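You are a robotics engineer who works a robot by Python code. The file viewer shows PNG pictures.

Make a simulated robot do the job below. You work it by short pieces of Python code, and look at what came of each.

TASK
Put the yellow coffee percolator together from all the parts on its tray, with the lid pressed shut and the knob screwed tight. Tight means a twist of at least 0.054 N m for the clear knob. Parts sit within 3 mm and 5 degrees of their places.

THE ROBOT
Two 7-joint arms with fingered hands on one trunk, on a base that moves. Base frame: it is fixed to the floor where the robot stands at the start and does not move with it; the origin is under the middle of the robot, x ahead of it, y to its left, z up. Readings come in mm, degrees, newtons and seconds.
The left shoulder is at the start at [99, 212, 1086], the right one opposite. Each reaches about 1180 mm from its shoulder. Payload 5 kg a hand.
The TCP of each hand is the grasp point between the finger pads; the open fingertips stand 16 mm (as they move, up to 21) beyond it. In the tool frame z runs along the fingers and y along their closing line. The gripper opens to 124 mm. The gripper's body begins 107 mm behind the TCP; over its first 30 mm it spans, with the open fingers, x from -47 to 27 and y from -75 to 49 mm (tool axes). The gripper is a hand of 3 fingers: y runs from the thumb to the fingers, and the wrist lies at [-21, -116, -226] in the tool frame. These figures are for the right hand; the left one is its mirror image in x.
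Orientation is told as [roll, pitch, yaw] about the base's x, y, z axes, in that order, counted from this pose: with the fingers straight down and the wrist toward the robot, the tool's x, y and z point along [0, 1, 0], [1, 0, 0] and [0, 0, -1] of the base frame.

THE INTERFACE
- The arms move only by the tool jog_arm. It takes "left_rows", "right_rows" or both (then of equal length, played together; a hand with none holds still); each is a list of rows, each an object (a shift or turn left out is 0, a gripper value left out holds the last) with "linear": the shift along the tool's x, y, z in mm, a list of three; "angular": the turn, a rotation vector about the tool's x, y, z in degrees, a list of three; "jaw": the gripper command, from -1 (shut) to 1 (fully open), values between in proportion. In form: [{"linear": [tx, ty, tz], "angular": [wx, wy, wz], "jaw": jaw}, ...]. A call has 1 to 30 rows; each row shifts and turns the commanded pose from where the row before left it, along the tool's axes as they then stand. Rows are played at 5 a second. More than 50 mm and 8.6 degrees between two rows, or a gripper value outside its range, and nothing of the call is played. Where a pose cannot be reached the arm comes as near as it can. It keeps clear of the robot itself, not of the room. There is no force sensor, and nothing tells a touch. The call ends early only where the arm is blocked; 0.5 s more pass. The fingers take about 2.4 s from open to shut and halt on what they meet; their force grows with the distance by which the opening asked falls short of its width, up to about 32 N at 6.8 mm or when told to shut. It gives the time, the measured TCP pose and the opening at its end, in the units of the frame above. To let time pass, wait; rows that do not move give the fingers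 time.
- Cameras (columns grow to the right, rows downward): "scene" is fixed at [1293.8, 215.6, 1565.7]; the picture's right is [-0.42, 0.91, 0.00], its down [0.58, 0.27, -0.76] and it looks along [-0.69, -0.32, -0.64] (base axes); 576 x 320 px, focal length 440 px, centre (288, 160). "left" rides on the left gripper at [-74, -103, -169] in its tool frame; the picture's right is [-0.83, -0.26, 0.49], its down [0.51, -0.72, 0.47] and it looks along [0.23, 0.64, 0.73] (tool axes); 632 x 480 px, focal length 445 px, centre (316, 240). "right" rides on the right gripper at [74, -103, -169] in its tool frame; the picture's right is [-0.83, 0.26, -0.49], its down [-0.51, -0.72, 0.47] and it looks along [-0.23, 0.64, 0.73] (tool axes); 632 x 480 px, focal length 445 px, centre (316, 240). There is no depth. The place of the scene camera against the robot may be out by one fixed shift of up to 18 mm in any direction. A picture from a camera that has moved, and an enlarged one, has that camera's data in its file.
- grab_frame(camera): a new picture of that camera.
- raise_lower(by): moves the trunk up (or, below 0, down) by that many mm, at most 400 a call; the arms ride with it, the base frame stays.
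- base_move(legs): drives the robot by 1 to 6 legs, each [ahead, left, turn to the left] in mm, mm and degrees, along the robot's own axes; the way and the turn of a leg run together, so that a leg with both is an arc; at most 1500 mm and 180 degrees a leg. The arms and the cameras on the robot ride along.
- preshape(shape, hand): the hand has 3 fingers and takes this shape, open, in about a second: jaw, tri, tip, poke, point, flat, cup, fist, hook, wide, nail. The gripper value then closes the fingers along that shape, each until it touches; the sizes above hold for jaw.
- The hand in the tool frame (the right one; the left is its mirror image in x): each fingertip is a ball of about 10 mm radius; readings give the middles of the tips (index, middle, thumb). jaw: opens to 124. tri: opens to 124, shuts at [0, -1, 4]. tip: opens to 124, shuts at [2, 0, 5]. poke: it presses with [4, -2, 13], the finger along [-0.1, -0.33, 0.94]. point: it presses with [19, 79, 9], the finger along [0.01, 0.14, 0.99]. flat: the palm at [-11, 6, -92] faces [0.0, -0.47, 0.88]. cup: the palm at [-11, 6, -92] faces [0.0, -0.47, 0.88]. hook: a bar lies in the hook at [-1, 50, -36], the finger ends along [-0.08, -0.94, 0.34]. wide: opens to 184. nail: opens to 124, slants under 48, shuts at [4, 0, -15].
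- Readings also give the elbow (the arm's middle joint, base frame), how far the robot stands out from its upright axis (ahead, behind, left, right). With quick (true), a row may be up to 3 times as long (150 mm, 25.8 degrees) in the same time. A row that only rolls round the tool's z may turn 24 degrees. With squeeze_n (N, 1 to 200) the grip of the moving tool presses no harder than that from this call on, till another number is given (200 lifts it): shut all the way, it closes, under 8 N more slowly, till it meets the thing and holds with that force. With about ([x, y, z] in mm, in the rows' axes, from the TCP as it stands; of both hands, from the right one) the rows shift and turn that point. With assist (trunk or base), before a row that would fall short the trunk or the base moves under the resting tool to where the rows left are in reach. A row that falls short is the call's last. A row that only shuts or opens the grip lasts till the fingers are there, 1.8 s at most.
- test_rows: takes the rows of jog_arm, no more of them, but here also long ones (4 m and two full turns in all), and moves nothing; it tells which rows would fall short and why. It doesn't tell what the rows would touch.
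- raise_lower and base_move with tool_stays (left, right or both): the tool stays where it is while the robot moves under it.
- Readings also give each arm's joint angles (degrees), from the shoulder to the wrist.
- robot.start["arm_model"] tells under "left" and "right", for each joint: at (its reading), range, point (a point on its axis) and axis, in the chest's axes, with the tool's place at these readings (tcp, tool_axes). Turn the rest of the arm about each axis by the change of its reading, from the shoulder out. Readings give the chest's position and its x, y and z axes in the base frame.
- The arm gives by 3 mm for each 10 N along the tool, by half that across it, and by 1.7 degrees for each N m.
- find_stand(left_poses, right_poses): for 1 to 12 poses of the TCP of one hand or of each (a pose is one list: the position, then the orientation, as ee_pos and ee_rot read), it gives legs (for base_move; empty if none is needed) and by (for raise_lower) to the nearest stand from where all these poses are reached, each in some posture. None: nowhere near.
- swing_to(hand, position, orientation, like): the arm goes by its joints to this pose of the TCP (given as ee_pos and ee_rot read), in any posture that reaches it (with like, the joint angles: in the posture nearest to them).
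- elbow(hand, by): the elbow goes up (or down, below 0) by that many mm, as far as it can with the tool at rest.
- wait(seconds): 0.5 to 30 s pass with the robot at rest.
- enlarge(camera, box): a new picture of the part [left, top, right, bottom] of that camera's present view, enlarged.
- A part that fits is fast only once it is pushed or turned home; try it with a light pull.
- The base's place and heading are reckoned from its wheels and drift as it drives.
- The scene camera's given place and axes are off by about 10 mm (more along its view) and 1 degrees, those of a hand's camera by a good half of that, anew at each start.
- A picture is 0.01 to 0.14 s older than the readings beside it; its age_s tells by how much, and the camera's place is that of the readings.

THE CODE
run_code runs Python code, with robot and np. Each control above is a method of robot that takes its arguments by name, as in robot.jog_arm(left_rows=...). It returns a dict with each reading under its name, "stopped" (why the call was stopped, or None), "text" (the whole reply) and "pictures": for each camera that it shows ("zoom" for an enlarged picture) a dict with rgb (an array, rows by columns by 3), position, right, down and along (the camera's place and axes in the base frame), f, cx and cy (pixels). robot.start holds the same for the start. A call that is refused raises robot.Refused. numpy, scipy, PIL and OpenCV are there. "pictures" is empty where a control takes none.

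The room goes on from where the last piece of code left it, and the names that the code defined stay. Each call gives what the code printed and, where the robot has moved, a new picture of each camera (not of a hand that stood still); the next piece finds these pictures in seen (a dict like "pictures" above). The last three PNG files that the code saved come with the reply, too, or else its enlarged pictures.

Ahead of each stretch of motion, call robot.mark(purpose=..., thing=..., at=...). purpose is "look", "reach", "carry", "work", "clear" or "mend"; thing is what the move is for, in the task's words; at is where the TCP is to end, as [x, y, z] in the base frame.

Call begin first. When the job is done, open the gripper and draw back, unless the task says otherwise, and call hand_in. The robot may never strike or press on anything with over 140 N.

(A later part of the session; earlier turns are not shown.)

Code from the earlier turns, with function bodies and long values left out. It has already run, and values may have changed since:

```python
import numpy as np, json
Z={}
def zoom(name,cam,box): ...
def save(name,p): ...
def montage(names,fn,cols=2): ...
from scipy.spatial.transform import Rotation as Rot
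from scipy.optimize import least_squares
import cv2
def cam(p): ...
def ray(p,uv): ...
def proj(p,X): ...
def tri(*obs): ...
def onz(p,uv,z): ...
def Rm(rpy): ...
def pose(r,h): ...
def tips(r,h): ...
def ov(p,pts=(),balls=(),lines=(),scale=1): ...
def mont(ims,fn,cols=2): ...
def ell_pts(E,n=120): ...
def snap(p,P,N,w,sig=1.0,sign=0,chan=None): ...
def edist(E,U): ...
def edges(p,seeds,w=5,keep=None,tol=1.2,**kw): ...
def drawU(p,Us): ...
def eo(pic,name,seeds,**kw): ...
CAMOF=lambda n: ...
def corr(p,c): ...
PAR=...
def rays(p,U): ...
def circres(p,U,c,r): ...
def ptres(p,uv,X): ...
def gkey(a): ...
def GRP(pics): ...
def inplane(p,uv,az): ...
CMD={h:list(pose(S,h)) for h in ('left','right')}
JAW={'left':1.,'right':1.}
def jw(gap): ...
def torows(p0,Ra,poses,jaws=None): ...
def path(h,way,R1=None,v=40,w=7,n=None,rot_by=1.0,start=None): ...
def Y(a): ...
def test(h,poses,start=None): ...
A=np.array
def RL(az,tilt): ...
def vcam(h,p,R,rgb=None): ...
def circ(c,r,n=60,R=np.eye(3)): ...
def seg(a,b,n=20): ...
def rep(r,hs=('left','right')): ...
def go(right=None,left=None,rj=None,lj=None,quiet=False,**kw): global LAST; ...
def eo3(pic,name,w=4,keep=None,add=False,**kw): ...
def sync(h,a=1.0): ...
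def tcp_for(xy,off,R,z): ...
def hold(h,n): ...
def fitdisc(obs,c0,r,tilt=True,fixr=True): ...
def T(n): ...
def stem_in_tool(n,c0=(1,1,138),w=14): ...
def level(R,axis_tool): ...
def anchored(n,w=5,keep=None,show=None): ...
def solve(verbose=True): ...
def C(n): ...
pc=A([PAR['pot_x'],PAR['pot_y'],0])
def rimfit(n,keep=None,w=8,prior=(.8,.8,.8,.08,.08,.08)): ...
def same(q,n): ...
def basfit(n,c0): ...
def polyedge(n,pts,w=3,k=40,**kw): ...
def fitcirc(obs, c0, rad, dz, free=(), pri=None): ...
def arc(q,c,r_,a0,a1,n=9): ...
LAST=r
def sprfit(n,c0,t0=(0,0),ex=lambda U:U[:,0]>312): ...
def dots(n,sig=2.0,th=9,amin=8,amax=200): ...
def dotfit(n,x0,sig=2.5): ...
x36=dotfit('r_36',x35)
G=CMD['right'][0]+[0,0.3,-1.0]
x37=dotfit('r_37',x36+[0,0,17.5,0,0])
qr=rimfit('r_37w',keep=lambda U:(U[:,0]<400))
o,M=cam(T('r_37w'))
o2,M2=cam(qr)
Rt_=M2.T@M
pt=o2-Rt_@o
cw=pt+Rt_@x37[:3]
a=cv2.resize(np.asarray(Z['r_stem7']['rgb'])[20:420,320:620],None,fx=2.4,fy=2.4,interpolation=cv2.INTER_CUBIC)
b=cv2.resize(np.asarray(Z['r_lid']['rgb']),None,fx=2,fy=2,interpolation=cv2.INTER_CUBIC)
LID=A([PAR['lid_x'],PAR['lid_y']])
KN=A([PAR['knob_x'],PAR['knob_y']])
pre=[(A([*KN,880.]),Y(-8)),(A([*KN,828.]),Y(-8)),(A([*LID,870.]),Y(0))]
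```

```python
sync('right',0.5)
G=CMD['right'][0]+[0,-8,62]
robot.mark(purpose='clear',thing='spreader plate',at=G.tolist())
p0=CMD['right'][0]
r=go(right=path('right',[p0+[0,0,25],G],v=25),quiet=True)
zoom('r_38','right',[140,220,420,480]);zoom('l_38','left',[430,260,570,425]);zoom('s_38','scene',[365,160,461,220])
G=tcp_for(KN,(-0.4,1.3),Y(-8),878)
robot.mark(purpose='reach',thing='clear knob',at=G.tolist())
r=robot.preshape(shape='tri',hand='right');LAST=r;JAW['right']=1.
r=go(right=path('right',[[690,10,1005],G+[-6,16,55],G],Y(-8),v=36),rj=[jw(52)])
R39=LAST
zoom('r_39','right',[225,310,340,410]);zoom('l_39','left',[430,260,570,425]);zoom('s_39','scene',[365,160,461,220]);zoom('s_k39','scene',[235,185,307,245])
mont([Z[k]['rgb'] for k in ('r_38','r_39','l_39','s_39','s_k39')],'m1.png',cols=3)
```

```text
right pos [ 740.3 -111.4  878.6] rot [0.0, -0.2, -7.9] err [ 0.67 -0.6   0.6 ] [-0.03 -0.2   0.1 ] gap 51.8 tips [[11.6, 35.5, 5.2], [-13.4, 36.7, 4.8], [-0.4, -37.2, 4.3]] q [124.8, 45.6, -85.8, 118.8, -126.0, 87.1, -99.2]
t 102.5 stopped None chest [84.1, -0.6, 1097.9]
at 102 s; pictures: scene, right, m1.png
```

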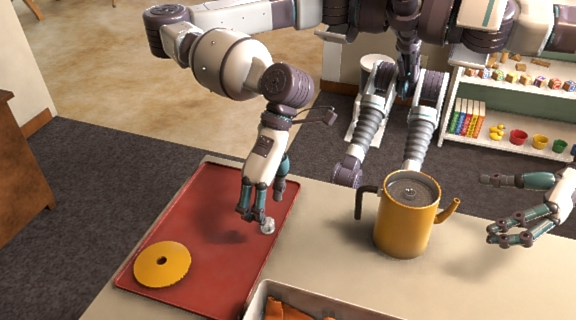

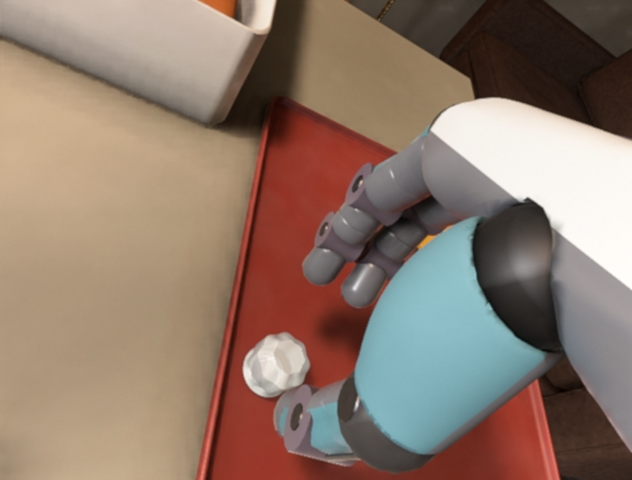

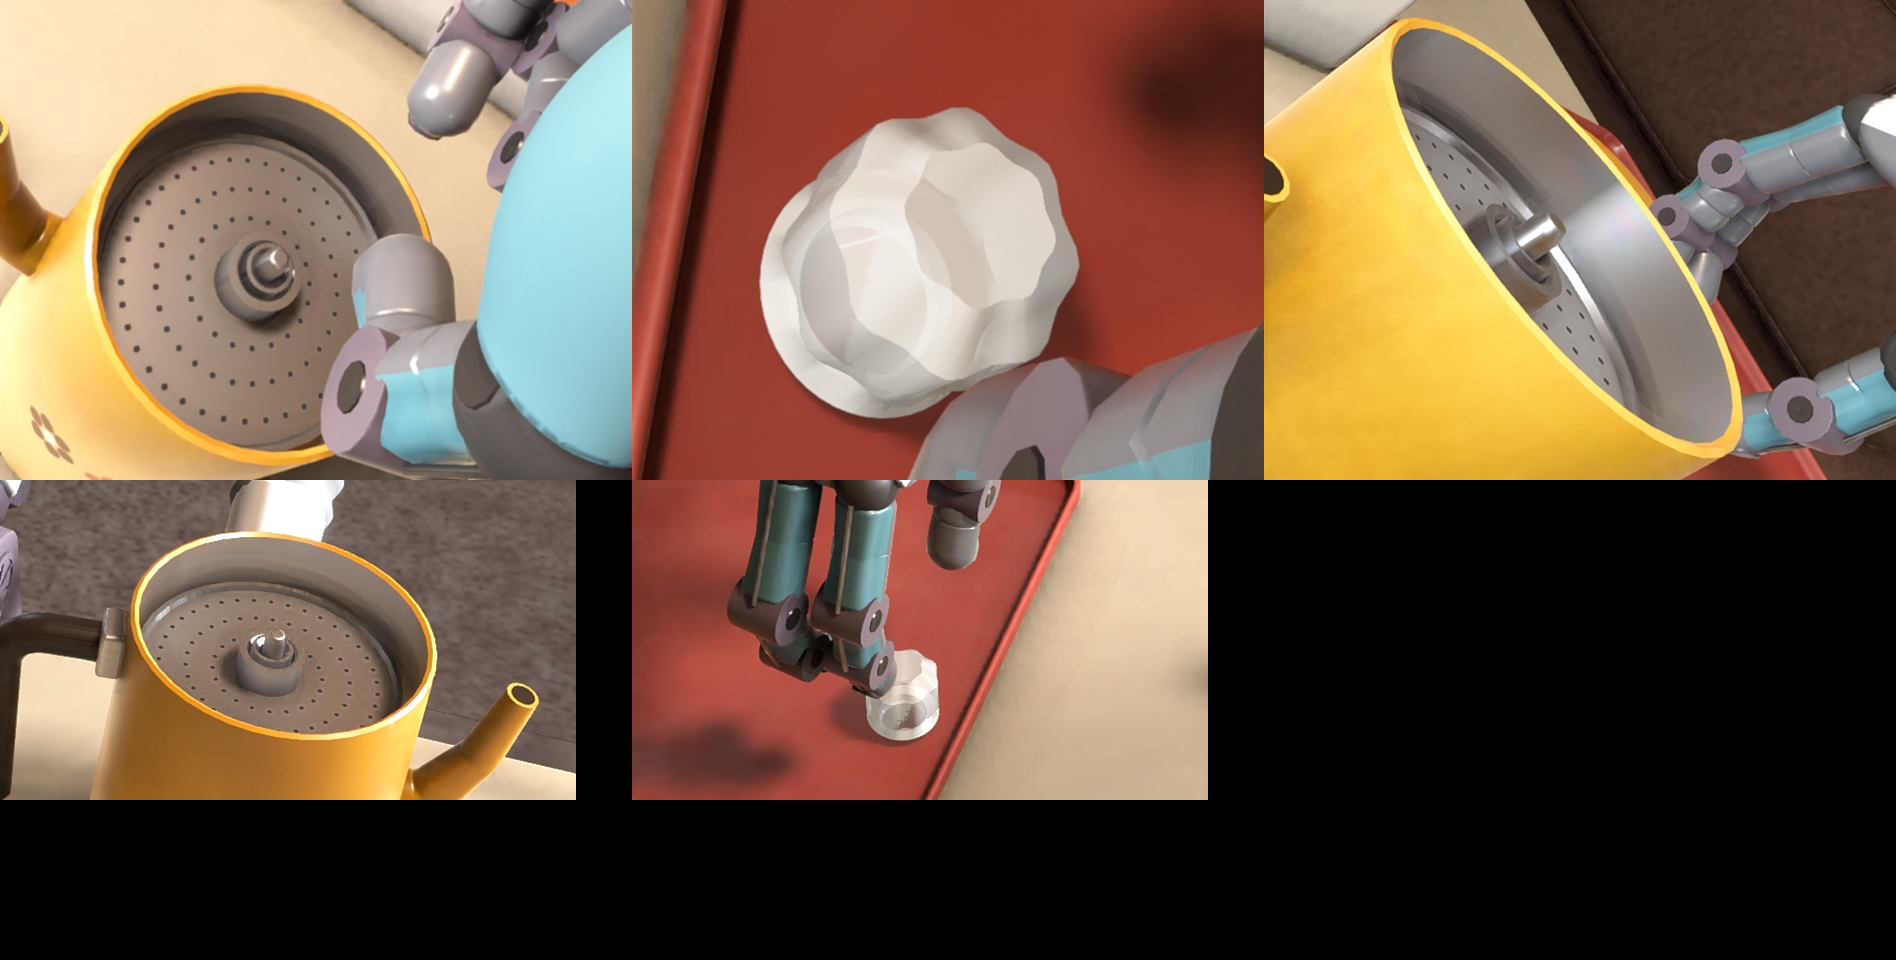

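```python
Fa=polyedge('r_39',[(178,182),(145,220),(129,280),(140,340),(185,393),(255,417),(305,405)],w=4)
Fs=polyedge('s_knob37',[(208,215),(218,238),(245,253),(275,257),(310,251),(335,232),(343,208)],w=3)
Fb=polyedge('r_knob16',[(5,432),(60,436),(130,422),(185,388),(207,345)],w=5)
Fc=polyedge('r_knob4',[(128,250),(109,300),(104,350),(115,410),(140,460)],w=4)
xk,e=fitcirc([(C('r_39'),Fa,'f'),(C('s_knob37'),Fs,'f'),(C('r_knob16'),Fb,'f'),(C('r_knob4'),Fc,'f')],[*KN,812],dict(f=15),dict(f=0),[('r','f')],pri=5);print('flange',xk,e)
X,e=tri((C('r_39'),(349,225)),(C('s_knob37'),(271,121)),(C('r_knob4'),(349,278)));print('top',X,e)
xt,e=fitcirc([(T('r_39'),Fa,'f')],[0,1,66],dict(f=15+xk[5]),dict(f=0),pri=5);print('flange in tool',xt,e)
print('top in tool',onz(T('r_39'),(349,225),xt[2]-(X[2]-xk[2])))
q=C('s_knob37');c=A([X[0],X[1],0])
mont([ov(C(k),lines=[circ(c+[0,0,804],10,30),circ(c+[0,0,xk[2]],15+xk[5],40),circ(c+[0,0,830],16,40),circ(c+[0,0,X[2]],9.5,30)],scale=s) for k,s in (('s_knob37',1.5),('r_39',1),('r_knob16',1))],'m1.png',cols=3)
```

```text
flange [ 740.98 -110.93  809.73   -0.     -0.01    0.27] 0.14
top [ 740.65 -111.15  836.65] [0.7, 0.4, 0.4]
flange in tool [-0.76  1.9  73.8   0.   -0.  ] 0.01
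top in tool [-1.34  2.69 46.89]
at 102 s; pictures: none, as the robot has not moved
```

View /workdir/runs/start0/m1.png

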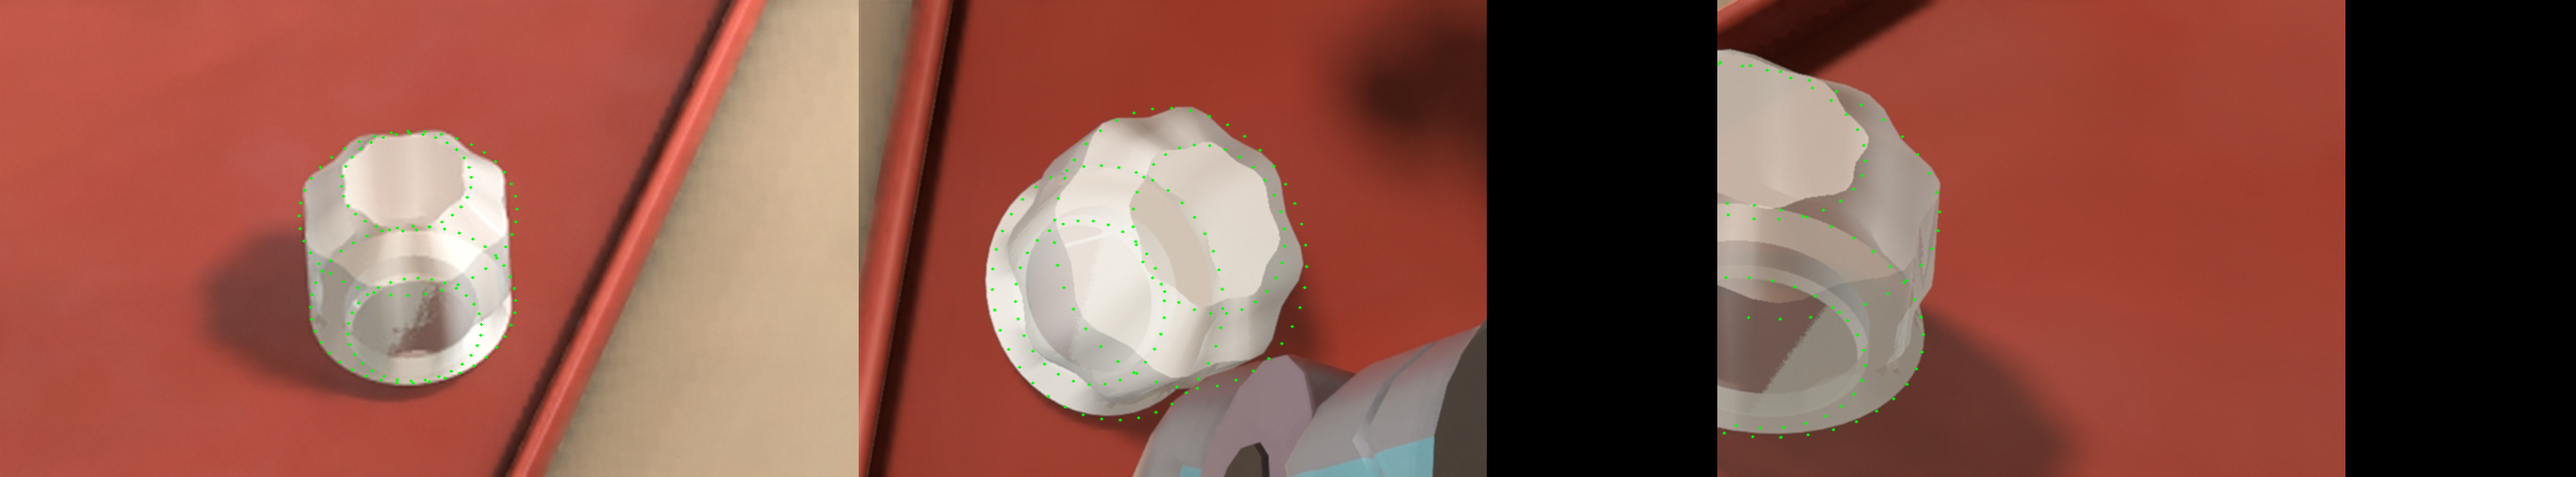

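```python
Rc=CMD['right'][1];G=CMD['right'][0]+Rc@A([1.1,-1.1,49.0]);print(G)
robot.mark(purpose='reach',thing='clear knob',at=G.tolist())
P=path('right',[G],v=17);n=len(P)
r=go(right=P+[P[-1]]*4,rj=[None]*(n+1)+[-1],squeeze_n=12)
R40=LAST
zoom('r_40','right',[255,260,385,400]);zoom('s_40','scene',[235,190,307,245])
if 20<r['right_finger_gap']<34:
    G=G+[0,0,22];robot.mark(purpose='carry',thing='clear knob',at=G.tolist())
    r=go(right=path('right',[G],n=3))
R41=LAST
zoom('r_41','right',[255,260,385,400]);zoom('s_41','scene',[235,185,307,240])
mont([Z[k]['rgb'] for k in ('r_40','r_41','s_40','s_41')],'m1.png')
```

```text
[ 738.7  -109.56  829.  ]
right pos [ 740.  -109.6  830.2] rot [0.0, -0.2, -7.9] err [ 1.3  -0.04  1.2 ] [-0.03 -0.2   0.1 ] gap 18.0 tips [[12.6, 15.6, 4.7], [-12.4, 20.2, 5.1], [0.3, -22.1, 2.3]] q [121.1, 45.5, -87.7, 118.7, -130.6, 84.8, -97.5]
t 105.8 stopped None chest [84.0, -0.6, 1097.9]
at 106 s; pictures: scene, right, m1.png
```

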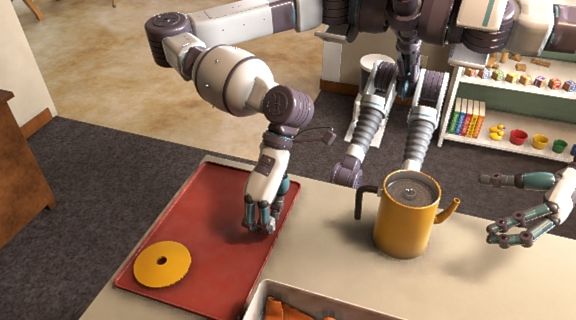

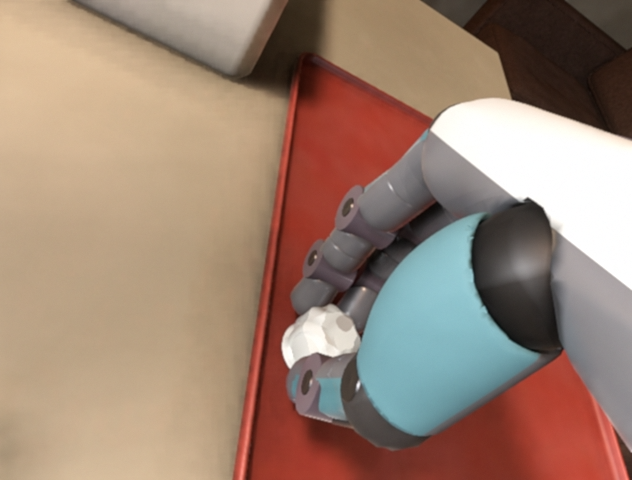

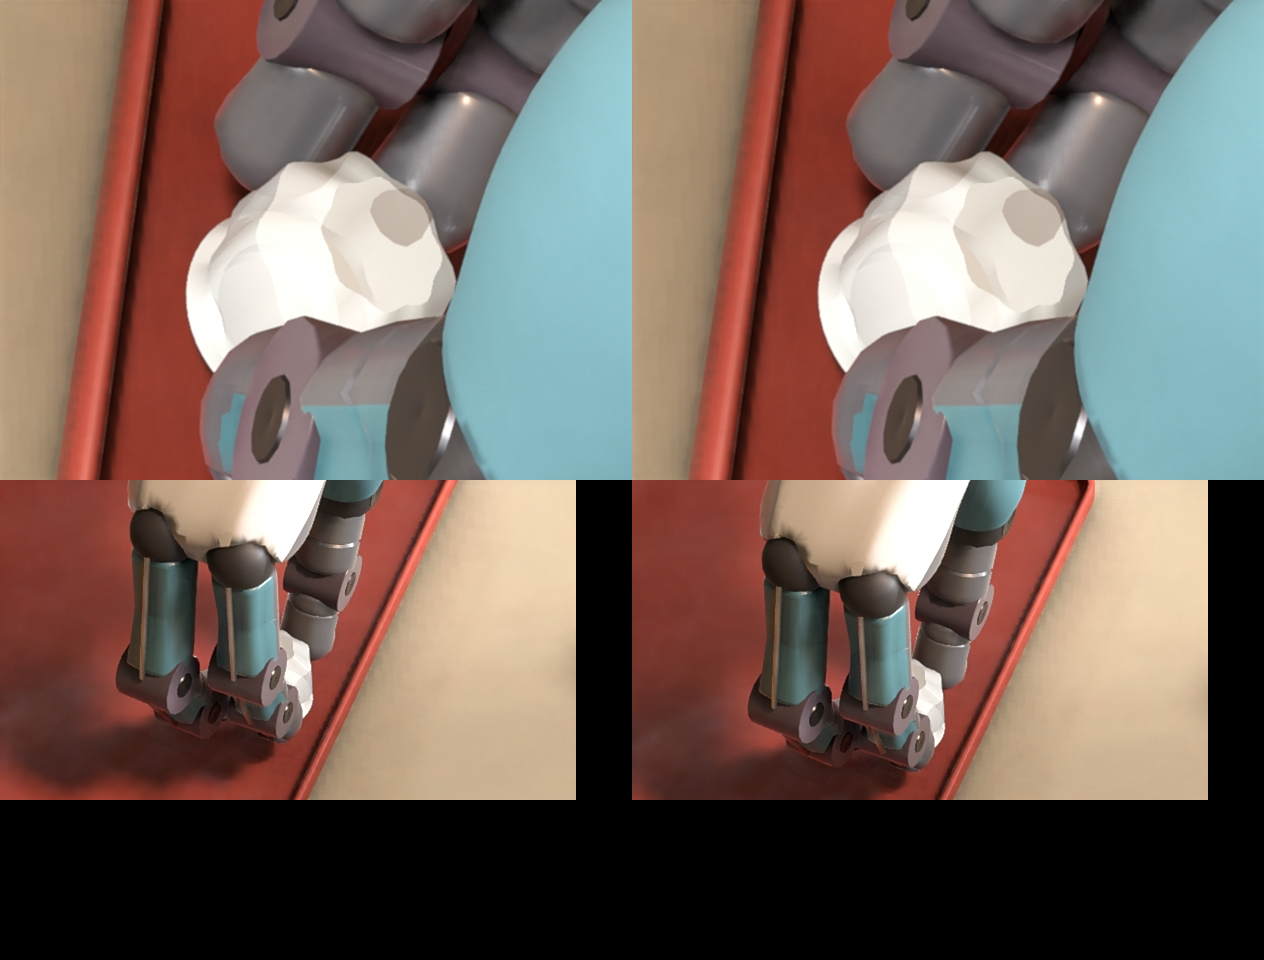

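```python
def knobfit(n,Fa,top):
    q=T(n)
    def f(x):
        R=Rot.from_rotvec(np.radians([x[3],x[4],0])).as_matrix();p=dict(q);o,M=cam(q);p['position']=R.T@(o-x[:3]);p['right'],p['down'],p['along']=M@R
        return np.r_[circres(p,Fa,np.zeros(3),15.0)*np.sqrt(6/len(Fa))/.2,ptres(p,top,A([0,0,-26.9]))/.3,(x[2]-ZF)/.7,x[3:]/6]
    s=least_squares(f,[0,0,ZF,0,0]);print(n,'flange pose',s.x,s.cost);return s.x
ZF=20.2
Fa=polyedge('r_40',[(222,222),(197,250),(186,295),(195,340),(213,372)],w=4,k=25)
k40=knobfit('r_40',Fa,(386,245))
G=CMD['right'][0]+[0,0,24];robot.mark(purpose='carry',thing='clear knob',at=G.tolist())
r=go(right=path('right',[G],n=3))
R41=LAST
zoom('r_41','right',[255,260,385,400]);zoom('s_41','scene',[235,180,307,240]);zoom('l_41','left',[540,385,632,470])
mont([Z[k]['rgb'] for k in ('r_41','s_41','l_41')],'m1.png',cols=3)
```

```text
r_40 flange pose [-0.38 -2.76 20.14  4.    2.58] 0.4263051718738798
right pos [ 738.6 -109.9  853. ] rot [0.0, -0.2, -7.9] err [-0.1  -0.34  0.  ] [-0.03 -0.2   0.1 ] gap 18.1 tips [[12.6, 15.6, 4.7], [-12.4, 20.2, 5.1], [0.3, -22.1, 2.3]] q [122.6, 45.5, -86.5, 118.9, -128.5, 86.2, -98.3]
t 106.8 stopped None chest [84.0, -0.6, 1097.9]
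at 107 s; pictures: scene, right, m1.png
```

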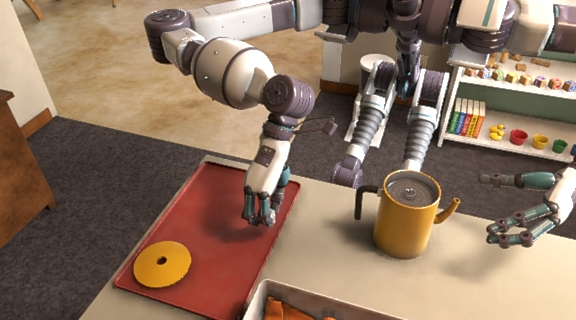

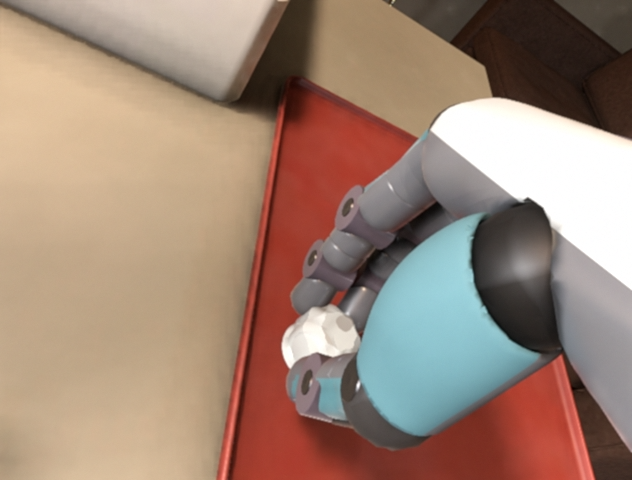

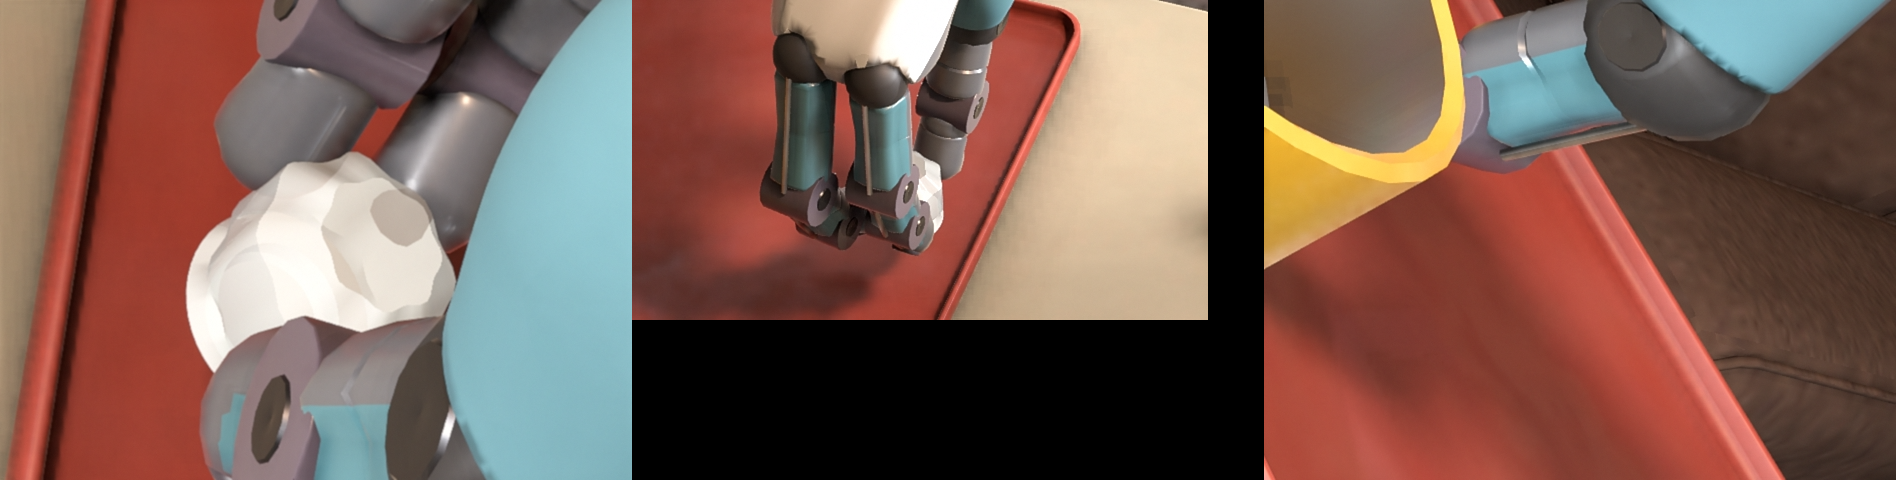

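```python
zoom('r_41z','right',[275,295,370,375])
def enh(im,s=2):
    g=np.asarray(im).astype(float);g=np.clip((g-140)/115,0,1)**1.6*255
    return cv2.resize(g.astype(np.uint8),None,fx=s,fy=s,interpolation=cv2.INTER_CUBIC)
mont([enh(Z['r_39']['rgb'],1.5),enh(Z['r_41z']['rgb'],1.5)],'m3.png')
```

```text
at 107 s; pictures: m3.png
```

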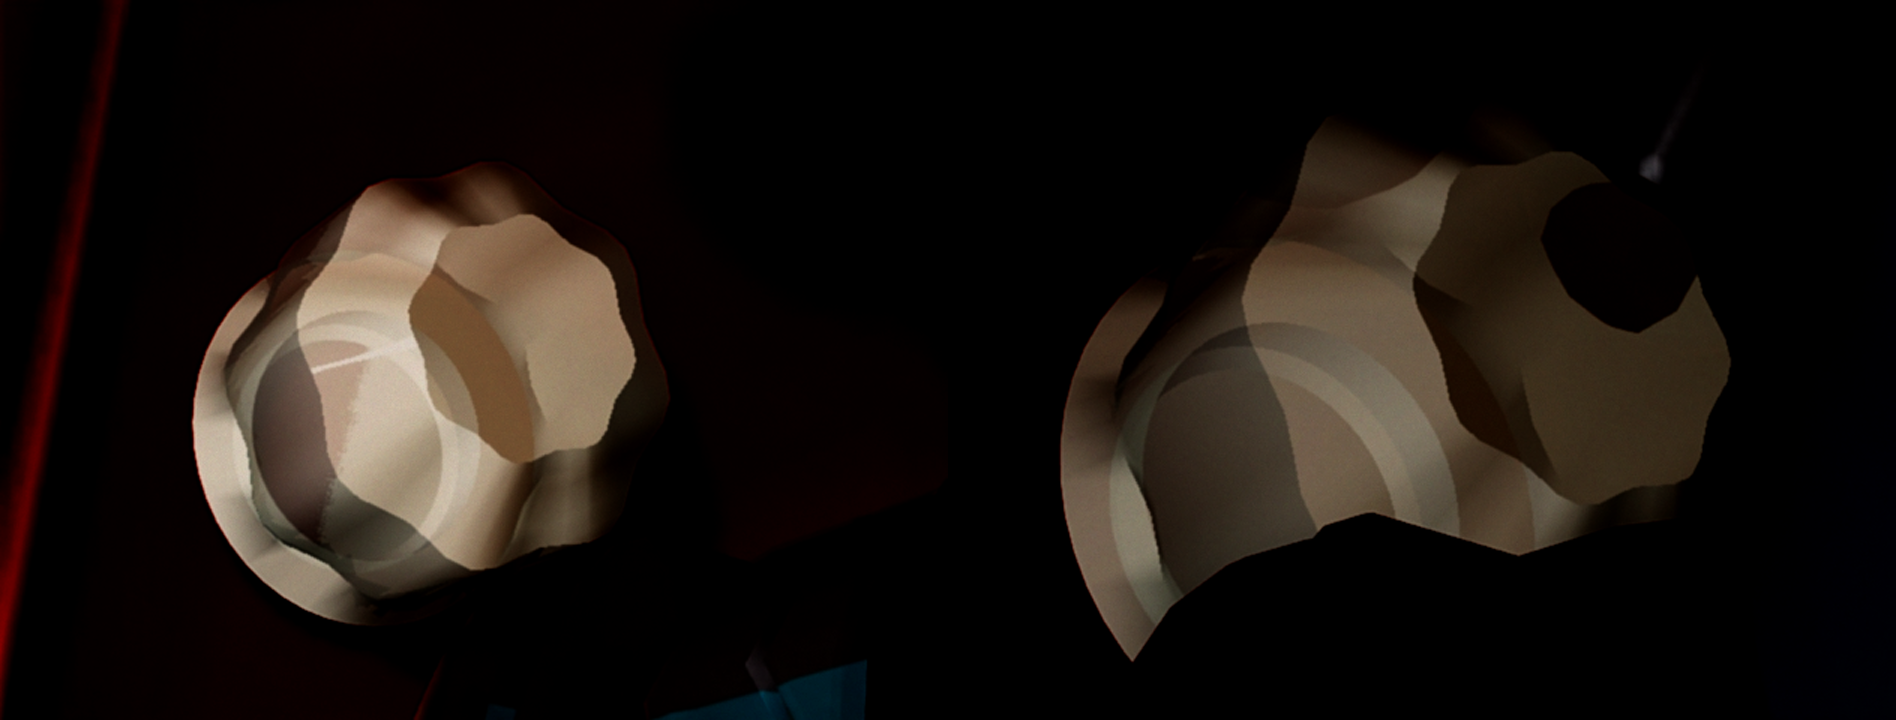

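```python
def kfit(n,lob,F,x0,geo=None,lev=False):
    q=T(n)
    def f(x):
        g=x[6:] if geo is None else geo
        R=Rot.from_rotvec(np.radians([x[3],x[4],0])).as_matrix();p=dict(q);o,M=cam(q);p['position']=R.T@(o-x[:3]);p['right'],p['down'],p['along']=M@R
        out=[circres(p,F,np.zeros(3),g[0])*np.sqrt(12/len(F))/.1]
        for k,uv in lob:
            a=np.radians(x[5]-45*k);out.append(ptres(p,A(uv),A([g[1]*np.cos(a),g[1]*np.sin(a),-g[2]]))/.25)
        if lev: out.append([(x[2]-68.7)/.3,x[3]/.2,x[4]/.2])
        return np.concatenate(out)
    best=min((least_squares(f,np.r_[x0,a,([15,9.3,26.9] if geo is None else [])]) for a in (0,90,180,270)),key=lambda s:s.cost)
    sd=np.sqrt(np.diag(np.linalg.pinv(best.jac.T@best.jac)));print(n,best.x,'cost',round(best.cost,1),'sd',sd[:5]);return best.x
L39=[(k,A(p)/1.5) for k,p in enumerate([(530,214),(606,265),(636,358),(598,445),(522,462),(438,407),(409,314),(449,233)])]
L41=[(k,(A(p)-[948,0])/1.5) for k,p in [(0,(1565,152)),(2,(1730,365)),(3,(1692,477)),(4,(1587,504)),(5,(1462,422)),(6,(1413,283)),(7,(1458,172))]]
F39=np.r_[polyedge('r_39',[(178,182),(145,220),(129,280),(140,340),(185,393),(255,417)],w=3,k=25),A([(375,254),(450,275),(490,305),(520,360),(533,420)]).repeat(3,0)/1.5]
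F41=np.r_[polyedge('r_41z',(A([(1135,285),(1080,360),(1061,460),(1080,565),(1128,655)])-[948,0])/1.5,w=3,k=25),(A([(1290,240),(1400,265),(1468,304),(1532,480),(1533,535)]).repeat(3,0)-[948,0])/1.5]
for sg in (1,-1):
    xk0=kfit('r_39',[(sg*k,u_) for k,u_ in L39],F39,[0,0,68.7,0,0],lev=True)
    xk1=kfit('r_41z',[(sg*k,u_) for k,u_ in L41],F41,[0,-2,20,0,0],geo=xk0[6:])
```

```text
r_39 [  1.91  -1.75  65.07  -1.3   -0.8  191.31  14.77  -1.46  29.5 ] cost 4815.8 sd [0.11 0.14 0.3  0.18 0.16]
r_41z [  1.68  -5.66  13.43  -3.41  -2.81 171.99] cost 3622.3 sd [0.16 0.27 0.46 0.2  0.2 ]
r_39 [ 0.64 -0.1  68.67 -0.1  -0.18 73.61 15.14  9.34 27.82] cost 35.2 sd [0.11 0.14 0.3  0.18 0.16]
r_41z [-0.79 -1.67 20.16  0.08 -0.31 73.29] cost 105.5 sd [0.17 0.27 0.46 0.2  0.2 ]
at 107 s; pictures: none, as the robot has not moved
```

```python
KT=A([-0.8,-1.7,20.2])
sync('right',0.5)
Rg=Y(20);G=A([*LID,838.])-Rg@KT
p0=CMD['right'][0]
robot.mark(purpose='carry',thing='clear knob',at=G.tolist())
r=go(right=path('right',[(p0+G)/2+[0,0,25],G+[-14,12,8],G],Rg,v=34))
R42=LAST
zoom('r_42','right',[170,215,440,480]);zoom('r_42z','right',[255,295,370,400]);zoom('s_42','scene',[120,215,205,295])
mont([Z[k]['rgb'] for k in ('r_42','r_42z','s_42')],'m1.png',cols=3)
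```

```text
right pos [ 917.8 -262.9  860.7] rot [-0.1, 0.0, 19.8] err [-0.39 -0.62  2.5 ] [-0.09 -0.03 -0.2 ] gap 18.4 tips [[12.6, 15.6, 4.7], [-12.4, 20.2, 5.1], [0.3, -22.1, 2.3]] q [121.6, 49.0, -83.4, 85.0, -104.6, 57.6, -161.0]
t 109.5 stopped None chest [81.9, -0.9, 1099.5]
at 109 s; pictures: scene, right, m1.png
```

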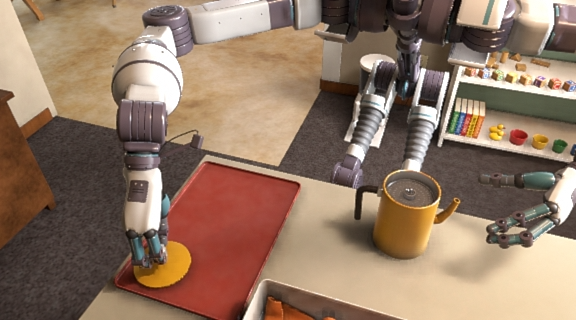

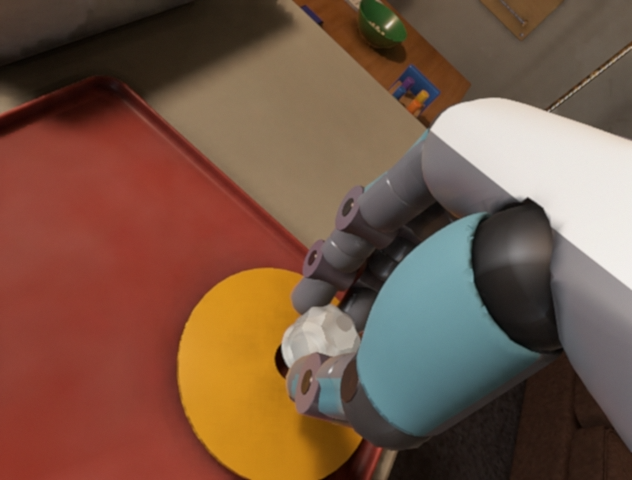

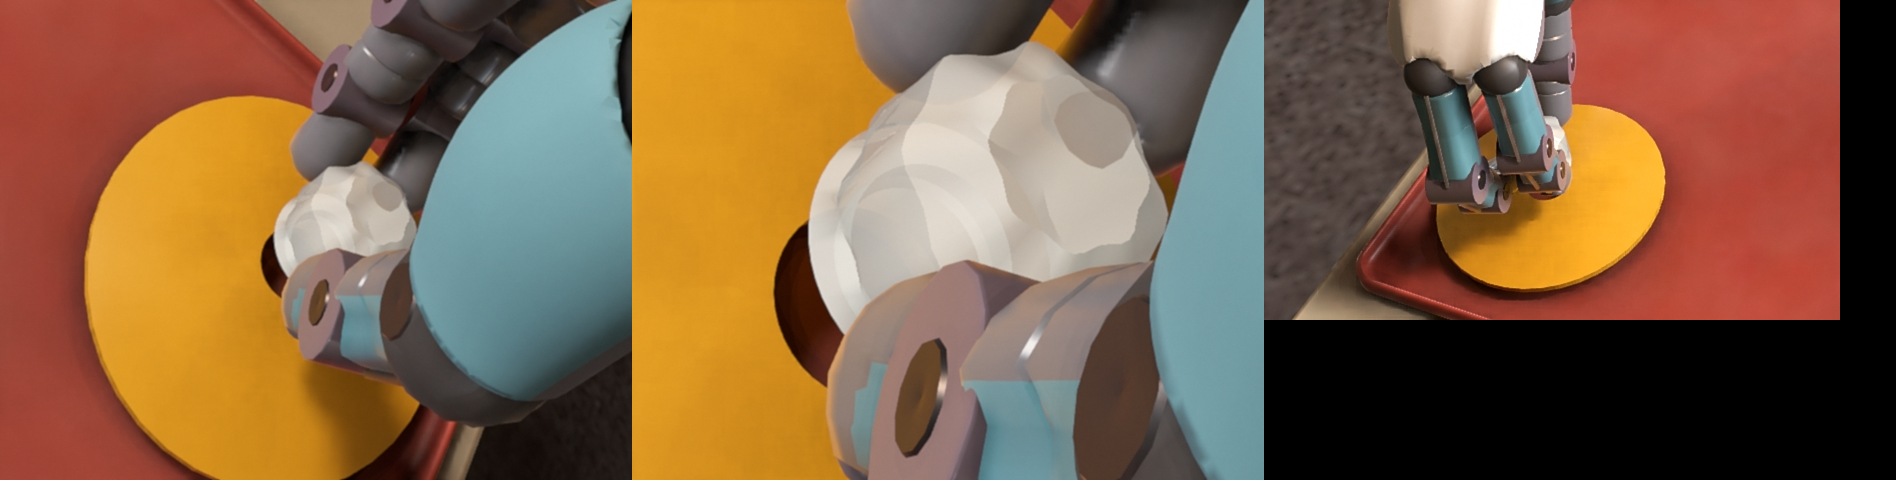

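```python
Lt=polyedge('r_42',[(310,104),(250,96),(180,113),(125,155),(100,195)],w=4,chan=(0,1,0))
Lb=polyedge('r_42',[(85,290),(97,360),(135,430),(185,473)],w=4,chan=(0,1,0))
Lt2=polyedge('r_42',[(345,475),(390,448),(418,408)],w=4,k=15,chan=(0,1,0))
Hh=polyedge('r_42z',[(172,226),(150,252),(142,290),(155,340),(190,383)],w=4,k=25,chan=(0,1,0))
obs=[(T('r_42'),Lt,'t'),(T('r_42'),Lt2,'t'),(T('r_42'),Lb,'b'),(T('r_42z'),Hh,'h')]
xl,e=fitcirc(obs,[-1,-2,38],dict(t=57.5,b=57.5,h=10.8),dict(t=7.3,b=10.7,h=0),[('z','t'),('z','b')],pri=1.0);print('hole in tool',xl,e)
xl2,e=fitcirc(obs[:3],[-1,-2,38],dict(t=57.5,b=57.5,h=10.8),dict(t=7.3,b=10.7,h=0),pri=1.0);print('rim only',xl2,e)
p,R=pose(R42,'right');print('from world',R.T@(A([*LID,PAR['lidhole_z']])-p))
mont([drawU(Z['r_42'],[Lt,Lt2,Lb]),drawU(Z['r_42z'],[Hh]),ov(T('r_42z'),lines=[circ(KT,15.14),circ(KT+[0,0,5.7],10)])],'m1.png',cols=3)
```

```text
hole in tool [-1.12 -2.63 38.37 -0.17  0.11  0.81 -0.24] 0.08
rim only [-1.3  -2.62 39.09 -0.02  0.61] 0.1
from world [-0.29 -1.12 38.29]
at 109 s; pictures: m1.png
```

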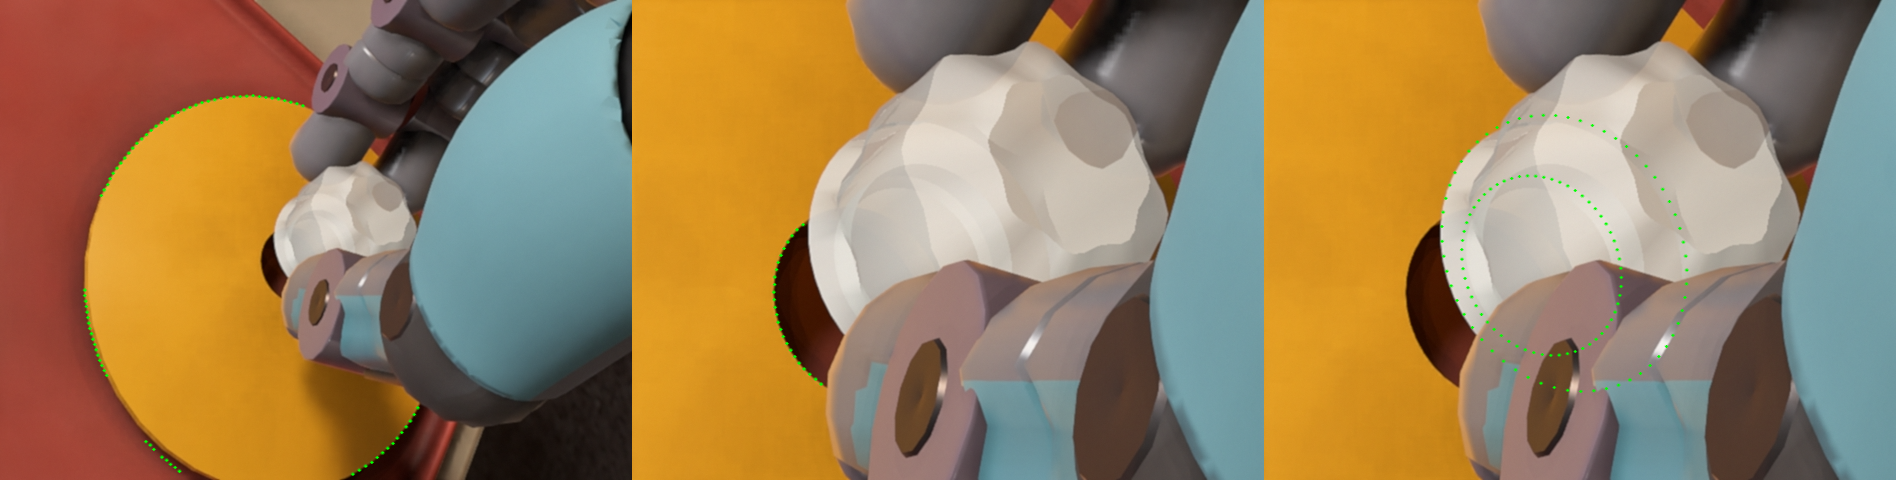

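```python
Rc=CMD['right'][1];p0=CMD['right'][0];G=p0+Rc@A([-0.3,-0.9,16.5])
robot.mark(purpose='carry',thing='clear knob',at=G.tolist())
r=go(right=path('right',[p0+Rc@A([-0.3,-0.9,8]),G],n=5))
def lidfit(n,c0,t0=(0,0),show=True,w=7,ex=lambda U:(U[:,0]>300)&(U[:,1]<400)):
    q=T(n);x=np.r_[c0,t0]
    for ww in (w,3):
        R=Rot.from_rotvec(np.radians([x[3],x[4],0])).as_matrix();o=cam(q)[0];obs=[]
        for k,dz,sg in (('t',8.1,-1),('b',10.5,1)):
            s=np.linspace(0,2*np.pi,120,endpoint=False);nn=np.c_[np.cos(s),np.sin(s),0*s]@R.T;X=x[:3]+R@[0,0,dz]+57.5*nn
            P=proj(q,X);Tn=np.roll(P,-1,0)-np.roll(P,1,0);N=np.c_[Tn[:,1],-Tn[:,0]];N/=np.linalg.norm(N,axis=1)[:,None];N*=np.sign(((P-P.mean(0))*N).sum(1))[:,None]
            U,ok=snap(Z[n],P,N,ww,sign=-1,chan=(0.3,1,-1.3));ok&=(sg*((o-X)*nn).sum(1)>8)&~ex(U)
            im=np.asarray(Z[n]['rgb']).astype(float);O=(U-N*4).round().astype(int);O[:,0]=O[:,0].clip(0,im.shape[1]-1);O[:,1]=O[:,1].clip(0,im.shape[0]-1);col=im[O[:,1],O[:,0]];ok&=(col[:,1]>col[:,2]*1.6)
            obs.append((q,U[ok],k))
        x,e=fitcirc(obs,x[:3],dict(t=57.5,b=57.5),dict(t=8.1,b=10.5),pri=.15)
    print(n,'lid hole in tool',x,e,[len(o[1]) for o in obs]);return x,drawU(Z[n],[o[1] for o in obs])
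x42,_=lidfit('r_42',xl[:3])
zoom('r_43','right',[170,215,440,480]);zoom('r_43z','right',[255,295,370,400]);zoom('s_43','scene',[120,215,205,295])
x43,im=lidfit('r_43',[-0.8,-1.7,23])
mont([im,ov(T('r_43z'),lines=[circ(KT,15.14)]),Z['s_43']['rgb']],'m1.png',cols=3)
```

```text
right pos [ 918.9 -262.8  848.3] rot [-0.2, -0.2, 20.2] err [1.46 0.07 6.6 ] [-0.12 -0.26  0.2 ] gap 18.0 tips [[12.6, 15.6, 4.7], [-13.5, 18.2, 3.9], [0.6, -22.4, 4.3]] q [120.6, 49.1, -83.4, 85.0, -104.9, 56.5, -161.5]
t 110.7 stopped None chest [82.4, 0.2, 1099.2]
r_42 lid hole in tool [-1.14 -2.15 38.67  0.04 -0.51] 0.07 [32, 32]
r_43 lid hole in tool [-1.2  -0.71 26.26  0.19 -0.63] 0.07 [30, 34]
at 111 s; pictures: scene, right, m1.png
```

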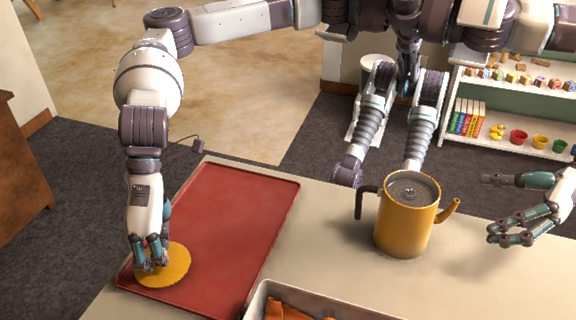

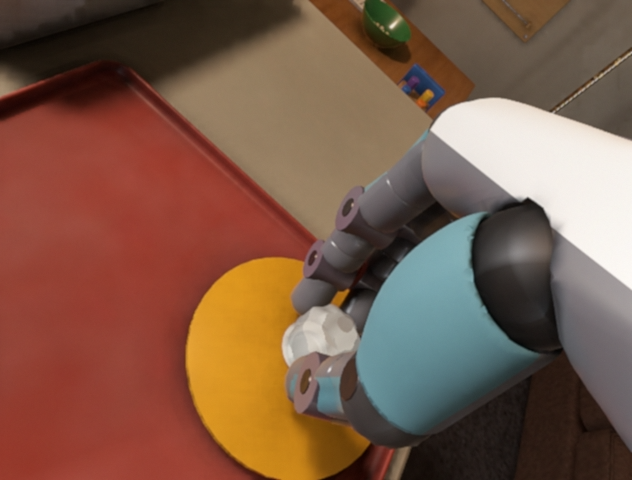

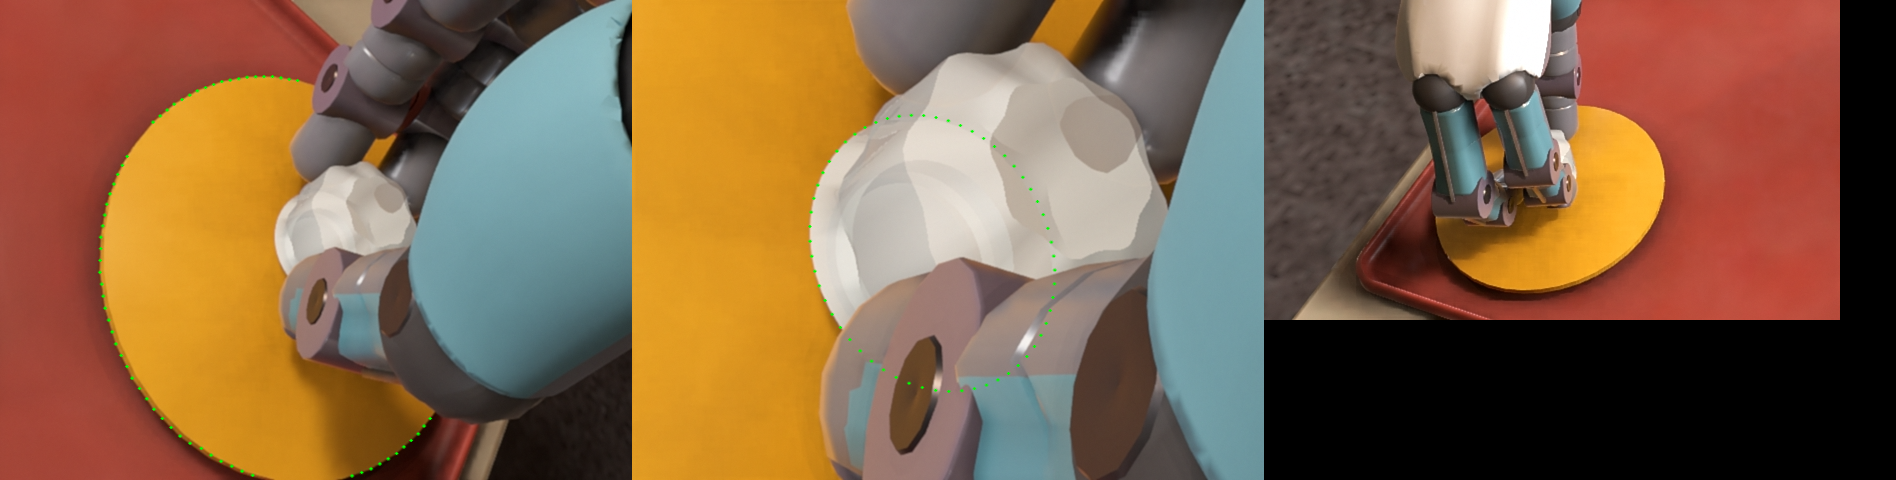

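```python
def turn(deg,piv,dz=0,w=8,shift=(0,0,0),start=None):
    p0,Ra=start or CMD['right'];c=p0+Ra@A(piv,float);out=[]
    n=int(np.ceil(abs(deg)/w))+1;k=np.arange(n)+.5;s=np.minimum(1,np.minimum(k,n-k));s=np.cumsum(s)/s.sum()
    for t in s:
        R=Rot.from_rotvec(np.radians([0,0,-deg*t])).as_matrix()@Ra
        out.append((c+[0,0,dz*t]+A(shift,float)*min(1,t*4)-R@A(piv,float),R))
    return out
piv=A([-1.0,-1.5,20.2])
P=turn(90,piv,dz=-0.8,shift=CMD['right'][1]@A([0,0.5,-1.0]))
robot.mark(purpose='work',thing='clear knob',at=P[-1][0].tolist())
r=go(right=P)
zoom('r_44','right',[170,215,440,480]);zoom('r_44z','right',[255,295,370,400]);zoom('s_44','scene',[120,215,205,295])
x44,im=lidfit('r_44',x43[:3])
mont([im,ov(T('r_44z'),lines=[circ(KT,15.14)]),Z['s_44']['rgb']],'m1.png',cols=3)
```

```text
right pos [ 919.  -264.3  846.5] rot [0.2, -0.4, -69.6] err [0.7  0.92 4.6 ] [-0.31 -0.33  0.4 ] gap 18.6 tips [[12.6, 15.6, 4.7], [-13.5, 18.2, 3.9], [0.8, -22.3, 2.3]] q [122.0, 33.4, -85.6, 77.7, -128.9, 105.2, -71.4]
t 113.6 stopped None chest [82.5, -0.5, 1100.5]
r_44 lid hole in tool [-1.62 -0.79 24.82 -0.1   0.04] 0.06 [29, 35]
at 114 s; pictures: scene, right, m1.png
```

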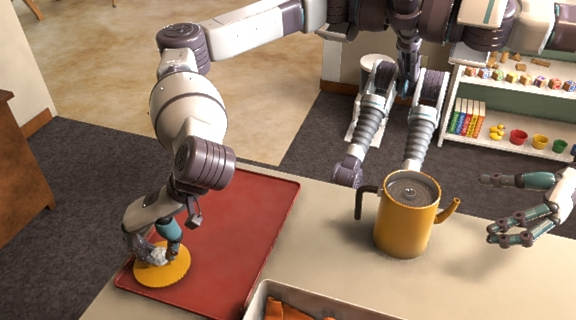

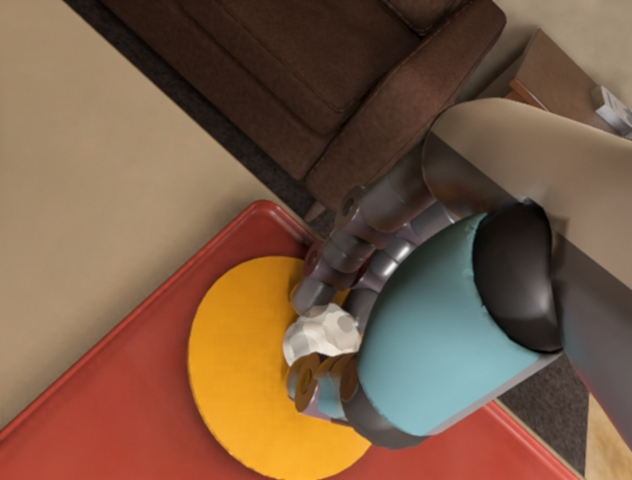

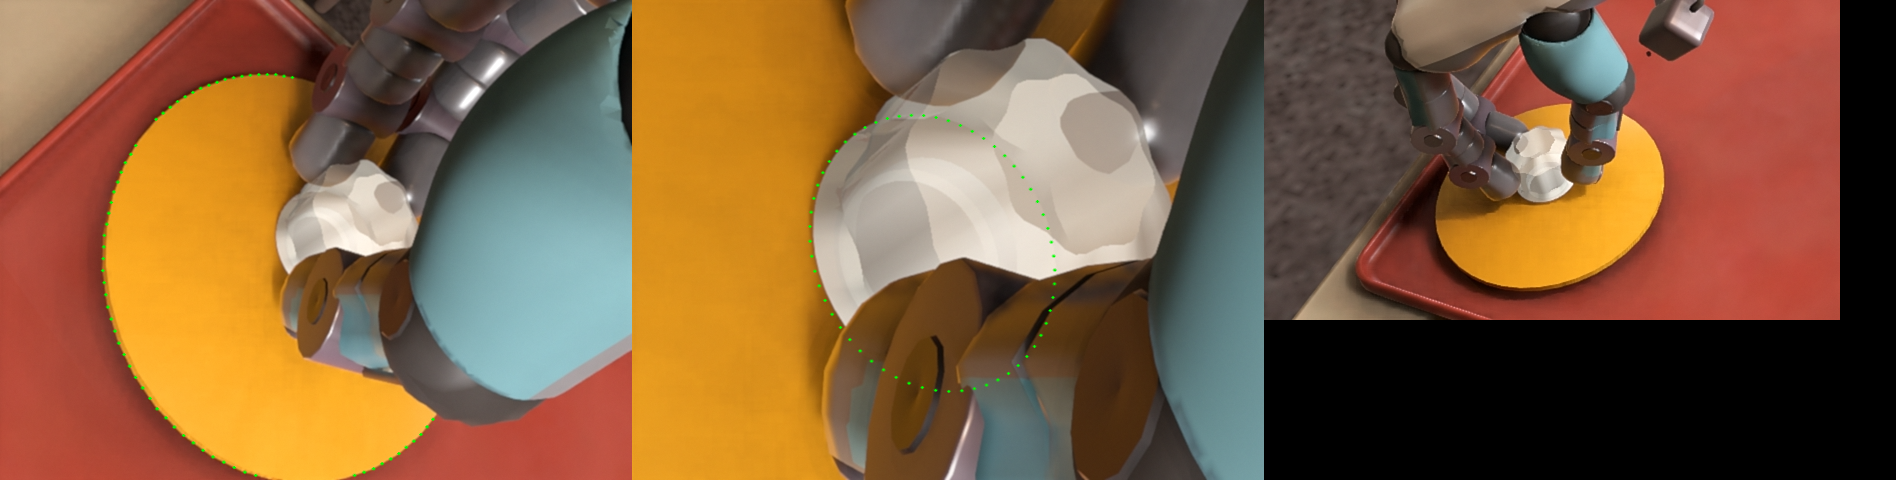

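```python
P=turn(85,piv,dz=-0.9)
t=test('right',P)
if 'every row' in t['text']:
    robot.mark(purpose='work',thing='clear knob',at=P[-1][0].tolist())
    r=go(right=P)
    zoom('r_45','right',[170,215,440,480]);zoom('r_45z','right',[255,295,370,400]);zoom('s_45','scene',[120,215,205,295])
    x45,im=lidfit('r_45',x44[:3])
    mont([im,ov(T('r_45z'),lines=[circ(KT,15.14)]),Z['s_45']['rgb']],'m1.png',cols=3)
```

```text
every row is in reach
right fingertips at the last pose, as now bent (base frame): [[908.0, -283.0, 838.0], [894.0, -262.0, 839.0], [937.0, -257.0, 840.0]]
right pos [ 917.1 -265.2  846.1] rot [0.4, 0.1, -154.9] err [1.19 0.49 5.1 ] [-0.32 -0.26  0.1 ] gap 19.6 tips [[12.7, 16.0, 4.9], [-13.5, 18.2, 3.9], [-0.4, -22.2, 3.8]] q [133.6, 7.7, -134.8, 25.3, -56.6, 115.4, -15.8]
t 116.5 stopped None chest [82.6, 0.0, 1099.1]
r_45 lid hole in tool [-1.33 -1.13 18.98  2.41 -1.24] 0.07 [15, 36]
at 116 s; pictures: scene, right, m1.png
```

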